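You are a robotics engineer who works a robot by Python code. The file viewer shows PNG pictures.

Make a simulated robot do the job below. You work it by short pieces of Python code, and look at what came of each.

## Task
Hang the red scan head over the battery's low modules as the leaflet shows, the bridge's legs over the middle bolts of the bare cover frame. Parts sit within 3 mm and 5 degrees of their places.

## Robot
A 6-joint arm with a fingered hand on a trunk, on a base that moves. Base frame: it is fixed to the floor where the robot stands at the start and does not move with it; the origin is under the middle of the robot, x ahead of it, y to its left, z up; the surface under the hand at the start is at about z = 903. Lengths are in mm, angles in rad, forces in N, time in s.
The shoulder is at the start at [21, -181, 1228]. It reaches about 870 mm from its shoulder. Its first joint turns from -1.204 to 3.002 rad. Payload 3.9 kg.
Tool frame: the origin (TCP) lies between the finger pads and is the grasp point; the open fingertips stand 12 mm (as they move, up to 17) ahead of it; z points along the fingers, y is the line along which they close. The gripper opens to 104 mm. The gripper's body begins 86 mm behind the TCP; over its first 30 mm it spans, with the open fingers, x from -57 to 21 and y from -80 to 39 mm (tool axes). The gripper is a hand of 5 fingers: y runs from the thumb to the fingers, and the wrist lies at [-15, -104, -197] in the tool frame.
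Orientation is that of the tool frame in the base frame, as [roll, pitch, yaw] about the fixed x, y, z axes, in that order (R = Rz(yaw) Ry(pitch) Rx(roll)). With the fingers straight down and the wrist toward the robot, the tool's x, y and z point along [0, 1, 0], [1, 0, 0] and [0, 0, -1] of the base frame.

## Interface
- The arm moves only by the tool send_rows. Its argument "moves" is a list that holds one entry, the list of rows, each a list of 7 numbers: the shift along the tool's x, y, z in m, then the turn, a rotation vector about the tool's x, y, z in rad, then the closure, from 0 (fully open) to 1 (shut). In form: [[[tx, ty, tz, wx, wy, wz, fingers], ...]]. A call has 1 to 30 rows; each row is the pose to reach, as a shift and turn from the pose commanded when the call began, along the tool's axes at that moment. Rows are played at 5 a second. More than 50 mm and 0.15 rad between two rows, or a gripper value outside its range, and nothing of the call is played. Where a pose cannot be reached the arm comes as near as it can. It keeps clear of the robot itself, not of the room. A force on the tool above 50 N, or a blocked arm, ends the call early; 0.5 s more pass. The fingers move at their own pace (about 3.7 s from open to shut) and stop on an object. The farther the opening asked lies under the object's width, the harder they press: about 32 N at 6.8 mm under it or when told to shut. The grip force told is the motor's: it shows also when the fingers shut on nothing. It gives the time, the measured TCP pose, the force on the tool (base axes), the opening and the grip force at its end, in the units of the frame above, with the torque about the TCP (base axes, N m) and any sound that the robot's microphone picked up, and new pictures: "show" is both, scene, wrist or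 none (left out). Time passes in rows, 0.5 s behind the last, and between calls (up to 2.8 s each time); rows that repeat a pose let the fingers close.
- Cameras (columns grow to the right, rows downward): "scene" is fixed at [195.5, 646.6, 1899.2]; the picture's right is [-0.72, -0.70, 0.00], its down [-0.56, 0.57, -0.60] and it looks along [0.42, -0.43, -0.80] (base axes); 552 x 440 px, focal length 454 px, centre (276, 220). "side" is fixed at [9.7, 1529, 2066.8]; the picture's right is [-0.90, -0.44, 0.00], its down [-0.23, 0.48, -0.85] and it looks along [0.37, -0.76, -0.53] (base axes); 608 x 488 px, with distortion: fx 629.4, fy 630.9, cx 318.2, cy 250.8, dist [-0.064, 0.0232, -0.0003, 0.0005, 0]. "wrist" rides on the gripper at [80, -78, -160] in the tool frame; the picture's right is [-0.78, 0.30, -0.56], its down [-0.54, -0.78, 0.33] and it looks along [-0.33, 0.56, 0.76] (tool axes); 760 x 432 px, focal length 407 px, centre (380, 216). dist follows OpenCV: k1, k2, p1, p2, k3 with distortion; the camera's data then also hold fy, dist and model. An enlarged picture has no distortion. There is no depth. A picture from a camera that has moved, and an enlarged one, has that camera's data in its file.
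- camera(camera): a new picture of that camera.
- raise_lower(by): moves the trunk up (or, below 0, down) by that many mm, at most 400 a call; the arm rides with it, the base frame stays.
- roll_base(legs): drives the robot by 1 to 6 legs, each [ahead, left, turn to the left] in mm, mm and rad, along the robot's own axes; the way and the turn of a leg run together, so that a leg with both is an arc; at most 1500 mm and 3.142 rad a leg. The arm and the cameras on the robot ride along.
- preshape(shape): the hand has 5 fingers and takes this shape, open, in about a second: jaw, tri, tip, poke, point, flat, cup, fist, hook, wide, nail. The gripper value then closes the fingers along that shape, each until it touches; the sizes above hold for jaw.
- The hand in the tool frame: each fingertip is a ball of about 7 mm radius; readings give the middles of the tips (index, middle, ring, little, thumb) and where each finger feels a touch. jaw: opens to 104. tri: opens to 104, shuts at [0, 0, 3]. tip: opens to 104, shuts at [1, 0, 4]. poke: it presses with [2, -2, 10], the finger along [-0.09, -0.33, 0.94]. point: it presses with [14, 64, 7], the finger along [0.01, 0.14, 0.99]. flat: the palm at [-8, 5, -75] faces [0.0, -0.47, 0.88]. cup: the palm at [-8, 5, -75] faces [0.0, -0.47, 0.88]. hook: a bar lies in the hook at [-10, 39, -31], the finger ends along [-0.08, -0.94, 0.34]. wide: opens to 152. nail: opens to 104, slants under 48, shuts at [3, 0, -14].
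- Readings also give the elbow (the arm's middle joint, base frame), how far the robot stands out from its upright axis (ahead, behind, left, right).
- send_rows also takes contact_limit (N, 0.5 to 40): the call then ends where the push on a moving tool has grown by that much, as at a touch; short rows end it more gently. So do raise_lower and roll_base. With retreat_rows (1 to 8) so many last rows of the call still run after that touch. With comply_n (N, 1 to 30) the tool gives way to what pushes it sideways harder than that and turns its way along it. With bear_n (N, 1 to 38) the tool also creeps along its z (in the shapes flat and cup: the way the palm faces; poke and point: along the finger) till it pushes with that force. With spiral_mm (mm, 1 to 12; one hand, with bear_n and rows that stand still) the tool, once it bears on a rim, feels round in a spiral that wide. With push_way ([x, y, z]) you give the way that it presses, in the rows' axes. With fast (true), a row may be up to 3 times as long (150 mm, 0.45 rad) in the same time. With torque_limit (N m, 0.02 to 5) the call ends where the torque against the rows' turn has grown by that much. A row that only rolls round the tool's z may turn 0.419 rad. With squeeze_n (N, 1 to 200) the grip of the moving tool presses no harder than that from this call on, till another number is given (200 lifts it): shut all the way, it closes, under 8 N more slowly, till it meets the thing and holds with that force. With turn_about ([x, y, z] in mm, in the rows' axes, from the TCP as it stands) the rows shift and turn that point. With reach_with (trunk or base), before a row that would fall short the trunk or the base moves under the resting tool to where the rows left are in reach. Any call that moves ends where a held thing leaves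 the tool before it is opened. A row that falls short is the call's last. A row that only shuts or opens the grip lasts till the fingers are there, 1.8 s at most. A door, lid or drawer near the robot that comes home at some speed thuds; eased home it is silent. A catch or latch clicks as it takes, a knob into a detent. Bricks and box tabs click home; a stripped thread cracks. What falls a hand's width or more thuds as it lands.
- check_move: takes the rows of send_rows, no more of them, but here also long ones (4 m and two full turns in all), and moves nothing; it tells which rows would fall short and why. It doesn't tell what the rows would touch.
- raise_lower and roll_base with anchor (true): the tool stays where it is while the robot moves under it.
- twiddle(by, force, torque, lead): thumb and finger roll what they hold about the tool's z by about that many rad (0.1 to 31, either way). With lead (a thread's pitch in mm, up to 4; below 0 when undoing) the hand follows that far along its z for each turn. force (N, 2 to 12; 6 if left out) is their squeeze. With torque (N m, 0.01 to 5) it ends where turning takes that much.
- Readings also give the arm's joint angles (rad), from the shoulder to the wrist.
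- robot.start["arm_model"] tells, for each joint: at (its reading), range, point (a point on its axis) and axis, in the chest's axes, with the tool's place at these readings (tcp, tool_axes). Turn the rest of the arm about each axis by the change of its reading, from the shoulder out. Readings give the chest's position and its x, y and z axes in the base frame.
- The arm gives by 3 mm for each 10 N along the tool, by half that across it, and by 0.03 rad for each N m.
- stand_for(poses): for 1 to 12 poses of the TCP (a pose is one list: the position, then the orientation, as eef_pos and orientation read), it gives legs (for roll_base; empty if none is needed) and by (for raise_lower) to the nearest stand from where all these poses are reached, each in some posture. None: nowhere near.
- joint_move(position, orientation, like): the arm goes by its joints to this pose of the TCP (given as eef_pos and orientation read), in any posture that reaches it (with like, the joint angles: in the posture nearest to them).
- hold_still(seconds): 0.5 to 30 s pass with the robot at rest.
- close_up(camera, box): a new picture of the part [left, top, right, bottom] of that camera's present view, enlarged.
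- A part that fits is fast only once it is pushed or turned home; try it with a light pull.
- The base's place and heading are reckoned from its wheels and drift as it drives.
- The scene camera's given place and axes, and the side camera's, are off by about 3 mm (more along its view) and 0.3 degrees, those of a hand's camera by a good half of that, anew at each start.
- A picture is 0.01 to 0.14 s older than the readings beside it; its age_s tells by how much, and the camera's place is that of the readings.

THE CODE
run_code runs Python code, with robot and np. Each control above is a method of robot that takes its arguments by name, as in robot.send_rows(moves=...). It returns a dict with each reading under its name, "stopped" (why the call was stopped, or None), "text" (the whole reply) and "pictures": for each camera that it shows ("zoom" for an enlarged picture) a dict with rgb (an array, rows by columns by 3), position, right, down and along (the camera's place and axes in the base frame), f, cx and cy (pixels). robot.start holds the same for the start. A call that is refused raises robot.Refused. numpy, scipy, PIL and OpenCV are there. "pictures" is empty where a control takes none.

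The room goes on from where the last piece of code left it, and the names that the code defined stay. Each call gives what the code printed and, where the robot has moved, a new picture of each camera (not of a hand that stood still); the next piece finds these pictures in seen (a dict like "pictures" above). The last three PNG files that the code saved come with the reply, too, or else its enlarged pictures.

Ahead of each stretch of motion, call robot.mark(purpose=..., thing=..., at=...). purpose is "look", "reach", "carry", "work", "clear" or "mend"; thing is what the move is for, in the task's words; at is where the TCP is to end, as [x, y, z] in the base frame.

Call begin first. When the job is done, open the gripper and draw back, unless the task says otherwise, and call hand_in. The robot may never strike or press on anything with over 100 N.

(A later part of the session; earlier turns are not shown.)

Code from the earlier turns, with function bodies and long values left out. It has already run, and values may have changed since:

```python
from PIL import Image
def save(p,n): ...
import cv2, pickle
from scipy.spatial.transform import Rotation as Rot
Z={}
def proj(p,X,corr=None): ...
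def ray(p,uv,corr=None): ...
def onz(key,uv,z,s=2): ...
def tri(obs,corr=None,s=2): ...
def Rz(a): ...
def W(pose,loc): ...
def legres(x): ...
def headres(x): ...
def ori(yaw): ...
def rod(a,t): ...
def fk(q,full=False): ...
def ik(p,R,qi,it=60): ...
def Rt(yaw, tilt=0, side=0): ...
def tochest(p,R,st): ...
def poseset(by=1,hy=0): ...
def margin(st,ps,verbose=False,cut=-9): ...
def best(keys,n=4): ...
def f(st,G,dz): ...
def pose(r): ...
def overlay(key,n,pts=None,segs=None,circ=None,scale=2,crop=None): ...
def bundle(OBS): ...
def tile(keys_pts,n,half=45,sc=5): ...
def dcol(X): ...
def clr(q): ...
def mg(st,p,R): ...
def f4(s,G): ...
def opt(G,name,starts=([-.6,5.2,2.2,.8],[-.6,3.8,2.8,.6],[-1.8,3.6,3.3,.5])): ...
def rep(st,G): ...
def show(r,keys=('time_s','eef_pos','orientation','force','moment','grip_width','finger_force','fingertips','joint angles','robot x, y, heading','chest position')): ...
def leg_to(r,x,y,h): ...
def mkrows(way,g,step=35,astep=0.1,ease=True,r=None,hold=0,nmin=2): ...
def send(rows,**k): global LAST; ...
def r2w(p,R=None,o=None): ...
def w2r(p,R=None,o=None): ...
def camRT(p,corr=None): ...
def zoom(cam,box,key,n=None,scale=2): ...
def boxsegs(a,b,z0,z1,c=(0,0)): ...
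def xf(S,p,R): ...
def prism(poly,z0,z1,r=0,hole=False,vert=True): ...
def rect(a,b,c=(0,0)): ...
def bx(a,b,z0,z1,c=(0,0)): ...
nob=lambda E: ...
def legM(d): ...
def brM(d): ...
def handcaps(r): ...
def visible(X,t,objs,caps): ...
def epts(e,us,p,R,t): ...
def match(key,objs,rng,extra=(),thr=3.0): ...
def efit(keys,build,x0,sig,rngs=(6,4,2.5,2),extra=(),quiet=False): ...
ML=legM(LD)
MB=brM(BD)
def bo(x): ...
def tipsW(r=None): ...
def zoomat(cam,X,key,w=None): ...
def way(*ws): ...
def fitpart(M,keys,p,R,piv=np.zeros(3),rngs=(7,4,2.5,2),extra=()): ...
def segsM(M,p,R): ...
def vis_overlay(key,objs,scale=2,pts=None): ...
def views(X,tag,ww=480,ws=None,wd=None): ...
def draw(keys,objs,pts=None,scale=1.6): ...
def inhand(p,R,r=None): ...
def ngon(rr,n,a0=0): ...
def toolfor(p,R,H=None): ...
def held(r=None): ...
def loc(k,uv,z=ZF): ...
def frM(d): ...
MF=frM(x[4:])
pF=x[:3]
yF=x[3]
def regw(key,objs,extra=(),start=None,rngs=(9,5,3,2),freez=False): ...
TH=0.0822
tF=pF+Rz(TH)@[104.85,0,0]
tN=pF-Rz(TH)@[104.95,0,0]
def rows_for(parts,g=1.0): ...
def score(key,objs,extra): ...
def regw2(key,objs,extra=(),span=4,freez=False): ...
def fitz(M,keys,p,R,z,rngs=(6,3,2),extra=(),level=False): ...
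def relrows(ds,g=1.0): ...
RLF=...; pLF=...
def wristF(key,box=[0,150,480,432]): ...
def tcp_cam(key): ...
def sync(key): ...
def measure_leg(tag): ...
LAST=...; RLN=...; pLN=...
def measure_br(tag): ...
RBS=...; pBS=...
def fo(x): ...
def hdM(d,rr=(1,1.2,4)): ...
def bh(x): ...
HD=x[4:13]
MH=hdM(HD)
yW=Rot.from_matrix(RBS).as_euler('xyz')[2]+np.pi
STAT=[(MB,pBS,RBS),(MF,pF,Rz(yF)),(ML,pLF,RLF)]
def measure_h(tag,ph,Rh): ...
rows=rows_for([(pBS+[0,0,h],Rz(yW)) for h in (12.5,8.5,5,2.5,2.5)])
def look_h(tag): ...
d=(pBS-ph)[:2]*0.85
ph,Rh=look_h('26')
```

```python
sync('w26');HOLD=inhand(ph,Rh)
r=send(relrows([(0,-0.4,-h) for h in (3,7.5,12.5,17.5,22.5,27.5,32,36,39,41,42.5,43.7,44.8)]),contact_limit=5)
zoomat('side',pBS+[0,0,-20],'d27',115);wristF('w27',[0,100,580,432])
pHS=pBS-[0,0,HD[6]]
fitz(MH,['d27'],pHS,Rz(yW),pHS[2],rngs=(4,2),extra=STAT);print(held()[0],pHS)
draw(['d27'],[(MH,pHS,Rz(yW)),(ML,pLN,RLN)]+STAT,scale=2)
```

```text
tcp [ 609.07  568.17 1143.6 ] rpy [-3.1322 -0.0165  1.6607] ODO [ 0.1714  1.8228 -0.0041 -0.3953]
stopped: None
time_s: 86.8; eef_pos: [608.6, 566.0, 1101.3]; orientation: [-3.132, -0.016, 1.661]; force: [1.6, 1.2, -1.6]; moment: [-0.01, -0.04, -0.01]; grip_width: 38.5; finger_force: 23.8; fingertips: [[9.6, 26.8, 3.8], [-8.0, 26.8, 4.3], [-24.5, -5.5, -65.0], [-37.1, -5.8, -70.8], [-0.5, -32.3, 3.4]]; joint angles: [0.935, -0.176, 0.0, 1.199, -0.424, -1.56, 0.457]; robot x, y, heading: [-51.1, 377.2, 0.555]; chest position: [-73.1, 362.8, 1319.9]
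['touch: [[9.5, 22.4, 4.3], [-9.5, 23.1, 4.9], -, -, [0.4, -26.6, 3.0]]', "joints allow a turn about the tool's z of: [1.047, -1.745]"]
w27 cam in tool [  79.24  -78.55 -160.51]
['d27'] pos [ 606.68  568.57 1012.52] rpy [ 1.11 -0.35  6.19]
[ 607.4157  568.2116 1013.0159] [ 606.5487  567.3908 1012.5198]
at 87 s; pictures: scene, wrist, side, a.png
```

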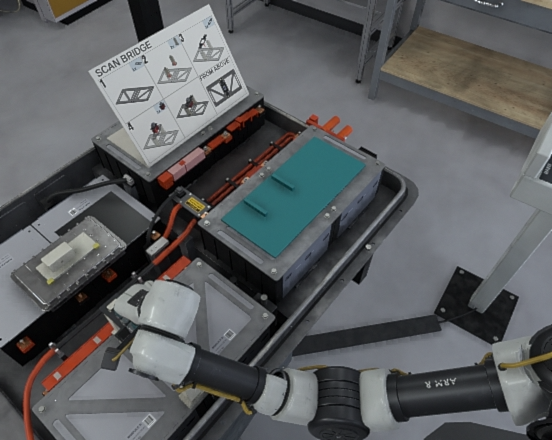

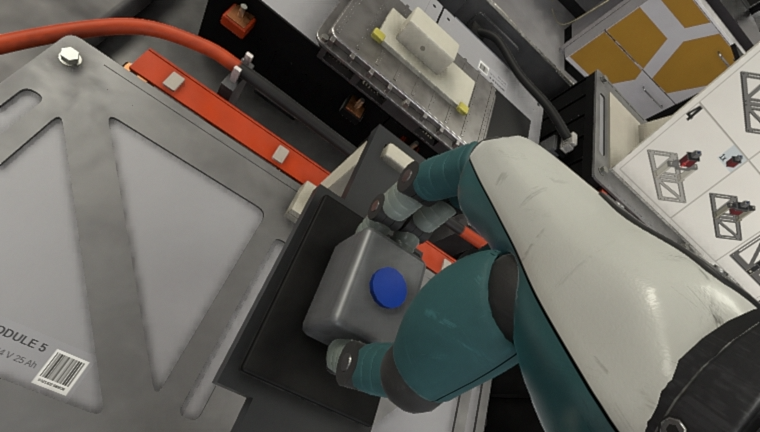

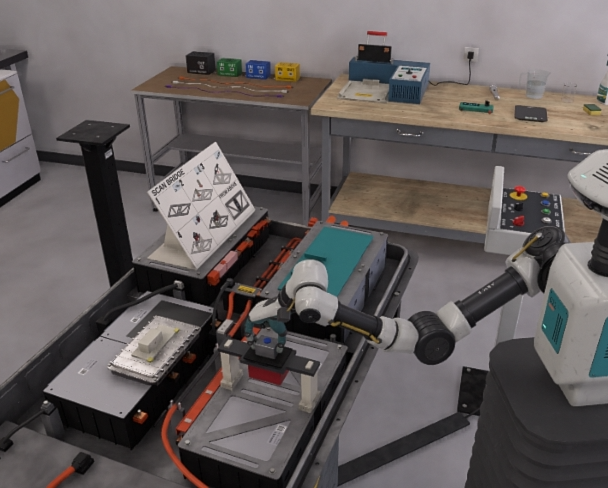

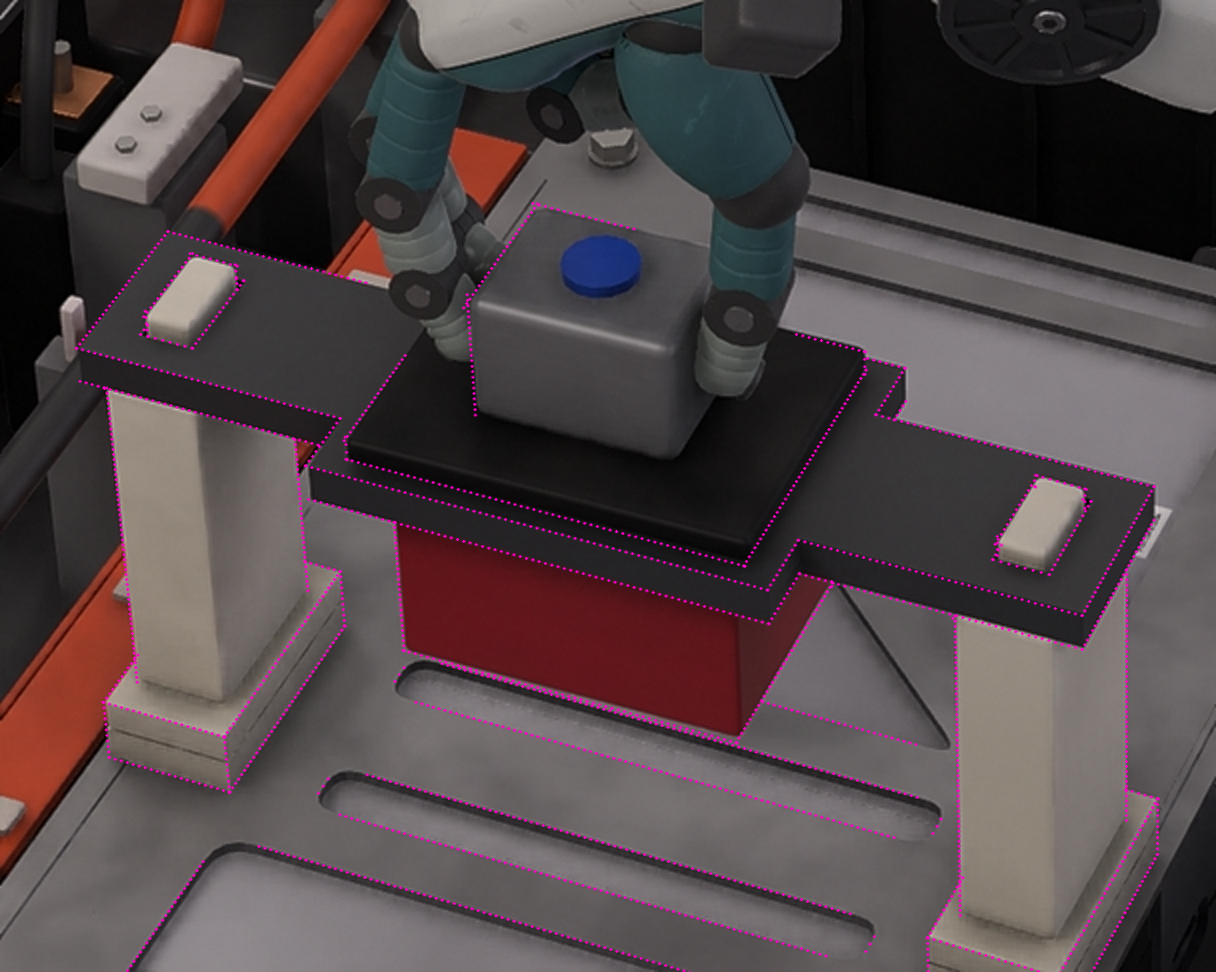

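```python
pn,Rn=r2w(*pose(LAST));pend=np.array([620,350,1205.])
rows=mkrows(way((pn+[0,0,32],Rn),(pn+[0,-8,72],Rn),(pn+[5,-90,100],Rt(TH)),(pend,Rt(TH))),0.25,step=38)
ck=robot.check_move(moves=[rows]);print(ck['text'])
robot.mark(purpose='clear',thing="red scan head",at=[float(v) for v in w2r(pend)])
r=send([[0,0,0,0,0,0,0.25]])
if r['grip_width']>66 and ck['text'].startswith('every row'):
    r=send(rows)
    zoomat('side',pBS+[0,0,-35],'d28',125);zoomat('scene',pBS+[0,0,-30],'s28',160);zoomat('scene',pBS,'s28b');zoomat('side',pBS,'d28b')
    ks=['s28','d28','s28b','d28b'];ALL=[(ML,pLF,RLF),(ML,pLN,RLN),(MB,pBS,RBS),(MH,pHS,Rz(yW))];FIN=[]
    ideal=[tF,tN,pF+[0,0,120],pF+[0,0,120-HD[6]]]
    for i,(M_,p_,R_) in enumerate(ALL):
        p2,R2=fitpart(M_,ks,p_,R_,rngs=(4,2.5,2),extra=ALL[:i]+ALL[i+1:]);FIN.append((M_,p2,R2));print('  off',(p2-ideal[i]).round(2))
    for k,n in (('s28','a.png'),('d28','b.png')): Image.fromarray(cv2.resize(Z[k]['rgb'],None,fx=2,fy=2,interpolation=cv2.INTER_CUBIC)).save(n)
```

```text
every row is in reach
fingertips at the last pose, as now bent (base frame): [[645.0, 361.0, 1201.0], [647.0, 343.0, 1201.0], [616.0, 323.0, 1270.0], [616.0, 311.0, 1275.0], [587.0, 346.0, 1202.0]]
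stopped: None
time_s: 88.2; eef_pos: [608.5, 565.2, 1099.4]; orientation: [-3.13, -0.016, 1.665]; force: [0.3, -0.8, -0.3]; moment: [-0.01, -0.02, 0.02]; grip_width: 81.0; finger_force: 0.0; fingertips: [[9.0, 47.9, 3.8], [-9.2, 45.1, 4.1], [-24.3, -7.5, -56.0], [-36.5, -7.3, -61.8], [-0.3, -46.4, 2.9]]; joint angles: [0.934, -0.175, 0.0, 1.194, -0.421, -1.555, 0.459]; robot x, y, heading: [-51.1, 377.2, 0.555]; chest position: [-73.6, 362.7, 1319.0]
['mean force: [0.38, 0.5, -0.15]', "joints allow a turn about the tool's z of: [1.047, -1.745]"]
stopped: None
time_s: 90.8; eef_pos: [618.0, 348.5, 1205.9]; orientation: [-3.139, 0.002, 1.663]; force: [-0.5, 0.9, -1.2]; moment: [-0.01, -0.01, 0.0]; grip_width: 80.9; finger_force: 0.1; fingertips: [[9.0, 47.9, 3.8], [-9.2, 45.1, 4.1], [-25.0, -6.9, -54.6], [-36.5, -7.3, -61.8], [-0.3, -46.4, 2.9]]; joint angles: [0.929, 0.311, 0.0, 1.658, 0.021, -1.977, 0.284]; robot x, y, heading: [-51.1, 377.2, 0.555]; chest position: [-74.6, 362.0, 1319.9]
["joints allow a turn about the tool's z of: [0.698, -1.222]"]
n {'s28': 64, 'd28': 127, 's28b': 58, 'd28b': 127} median 0.25 in1px 0.95
pos [711.34 576.52 953.84] rpy deg [ 0.03 -0.11  4.96] sd [0.11 0.08 0.14] [0.07 0.09 0.16]
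  off [ 0.63 -0.23 -0.2 ]
n {'s28': 127, 'd28': 137, 's28b': 11, 'd28b': 54} median 0.25 in1px 0.93
pos [501.96 558.85 953.69] rpy deg [ 0.11 -0.08  4.01] sd [0.1  0.12 0.2 ] [0.09 0.07 0.16]
  off [ 0.34 -0.68 -0.35]
n {'s28': 301, 'd28': 261, 's28b': 207, 'd28b': 250} median 0.25 in1px 0.91
pos [ 606.54  567.15 1073.6 ] rpy deg [  -0.24    0.05 -174.96] sd [0.06 0.03 0.05] [0.08 0.04 0.03]
  off [ 0.33 -0.99 -0.44]
n {'s28': 139, 'd28': 156, 's28b': 139, 'd28b': 153} median 0.27 in1px 0.96
pos [ 606.5   566.77 1012.94] rpy deg [-0.23 -0.03  5.63] sd [0.1  0.12 0.09] [0.09 0.09 0.07]
  off [ 0.29 -1.37  0.03]
at 91 s; pictures: scene, wrist, side, a.png, b.png
```

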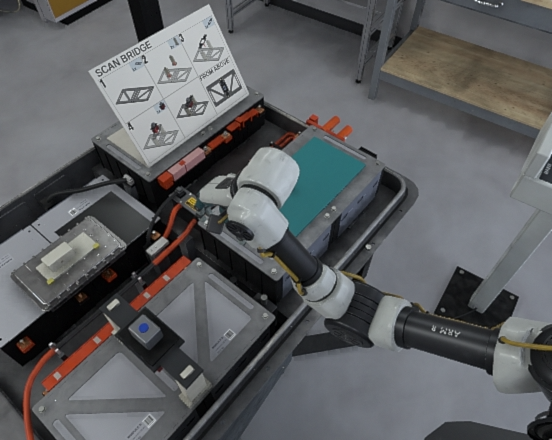

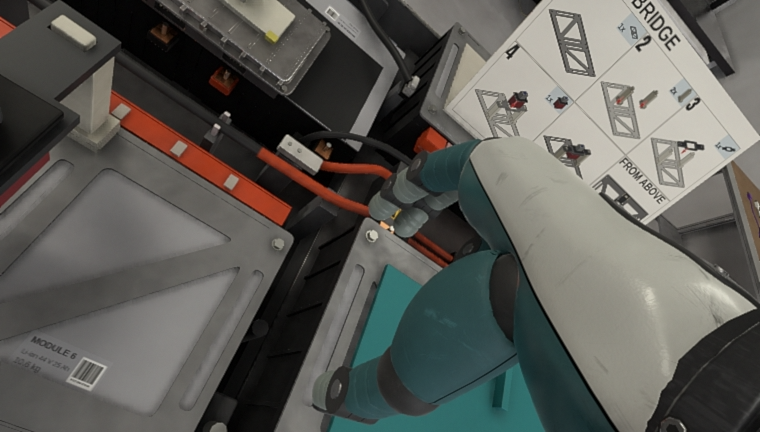

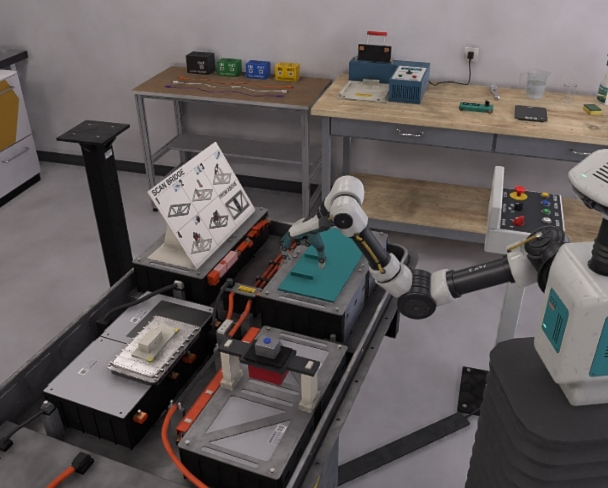

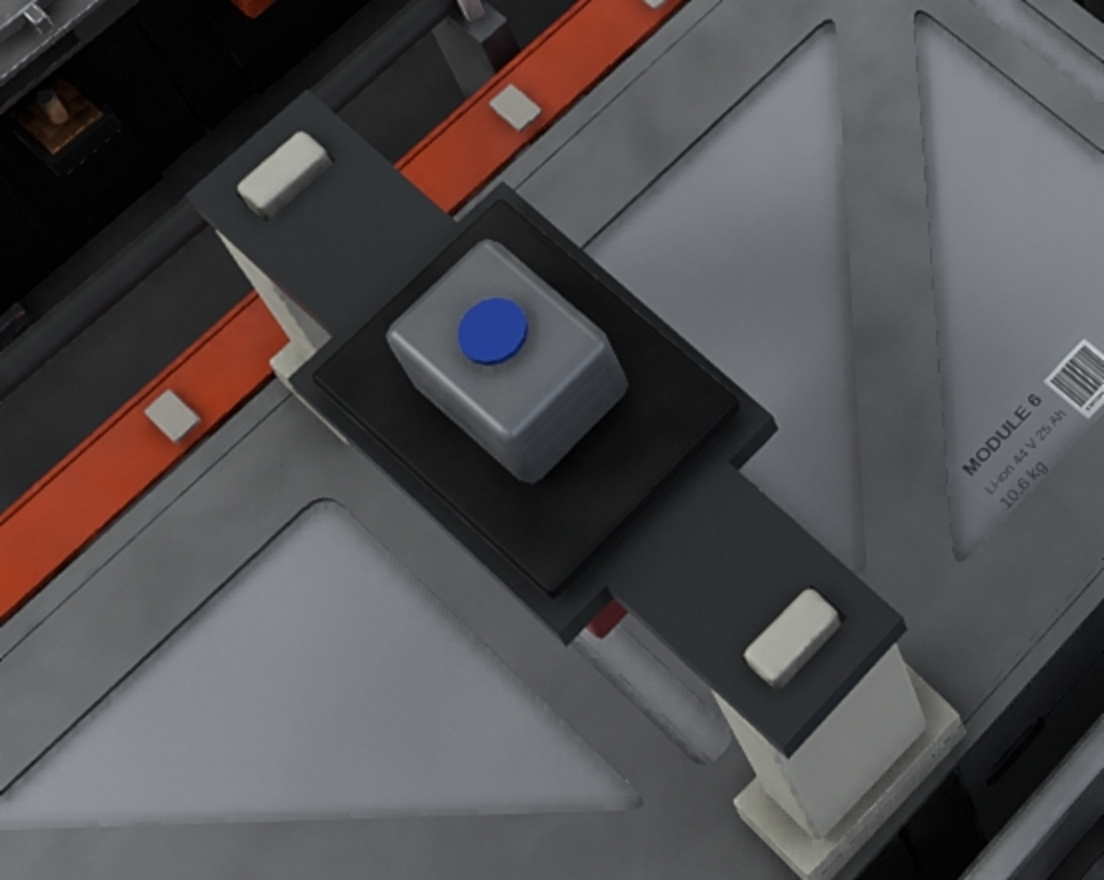

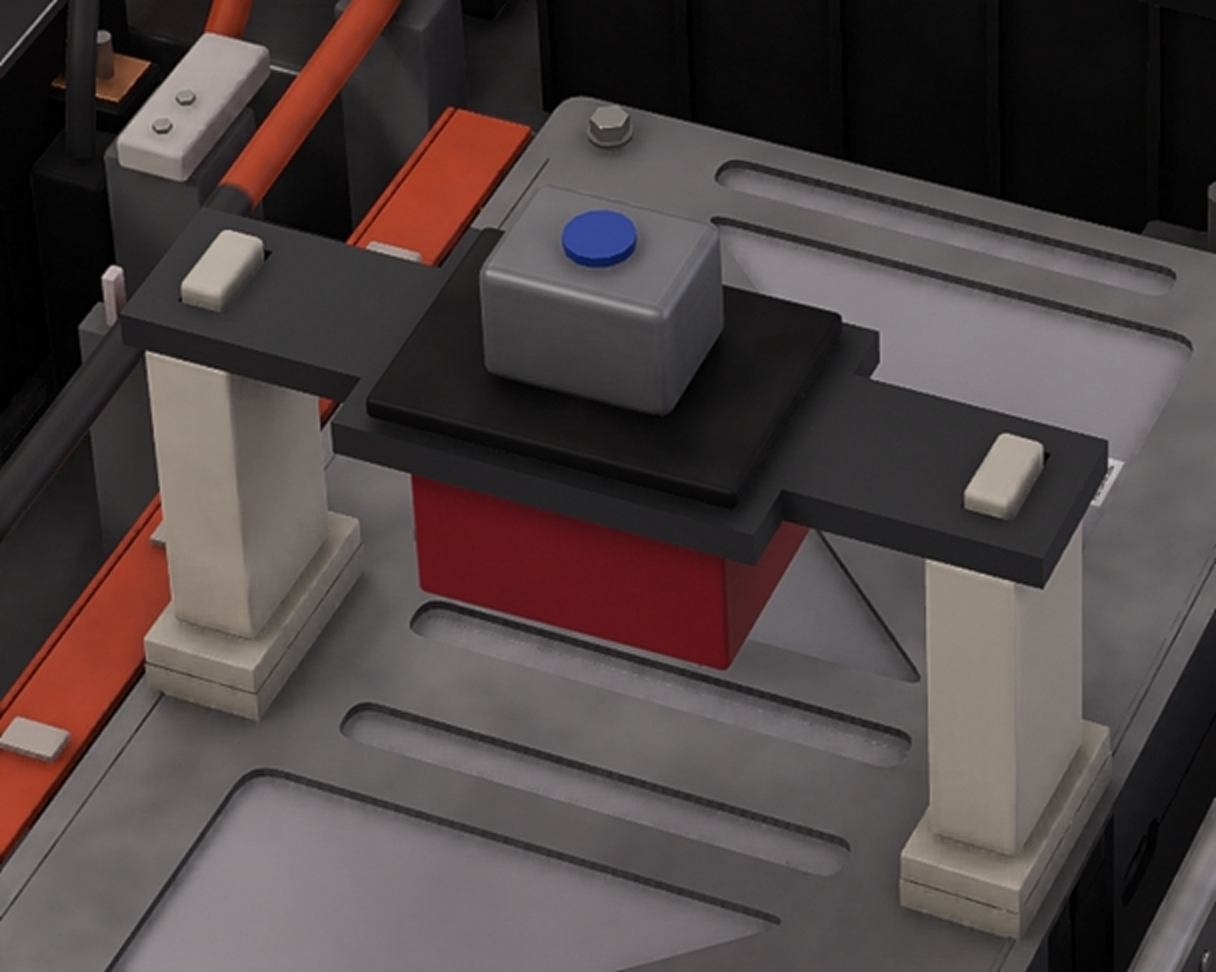

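Request:
hand_in()

```text
Handed in.
```

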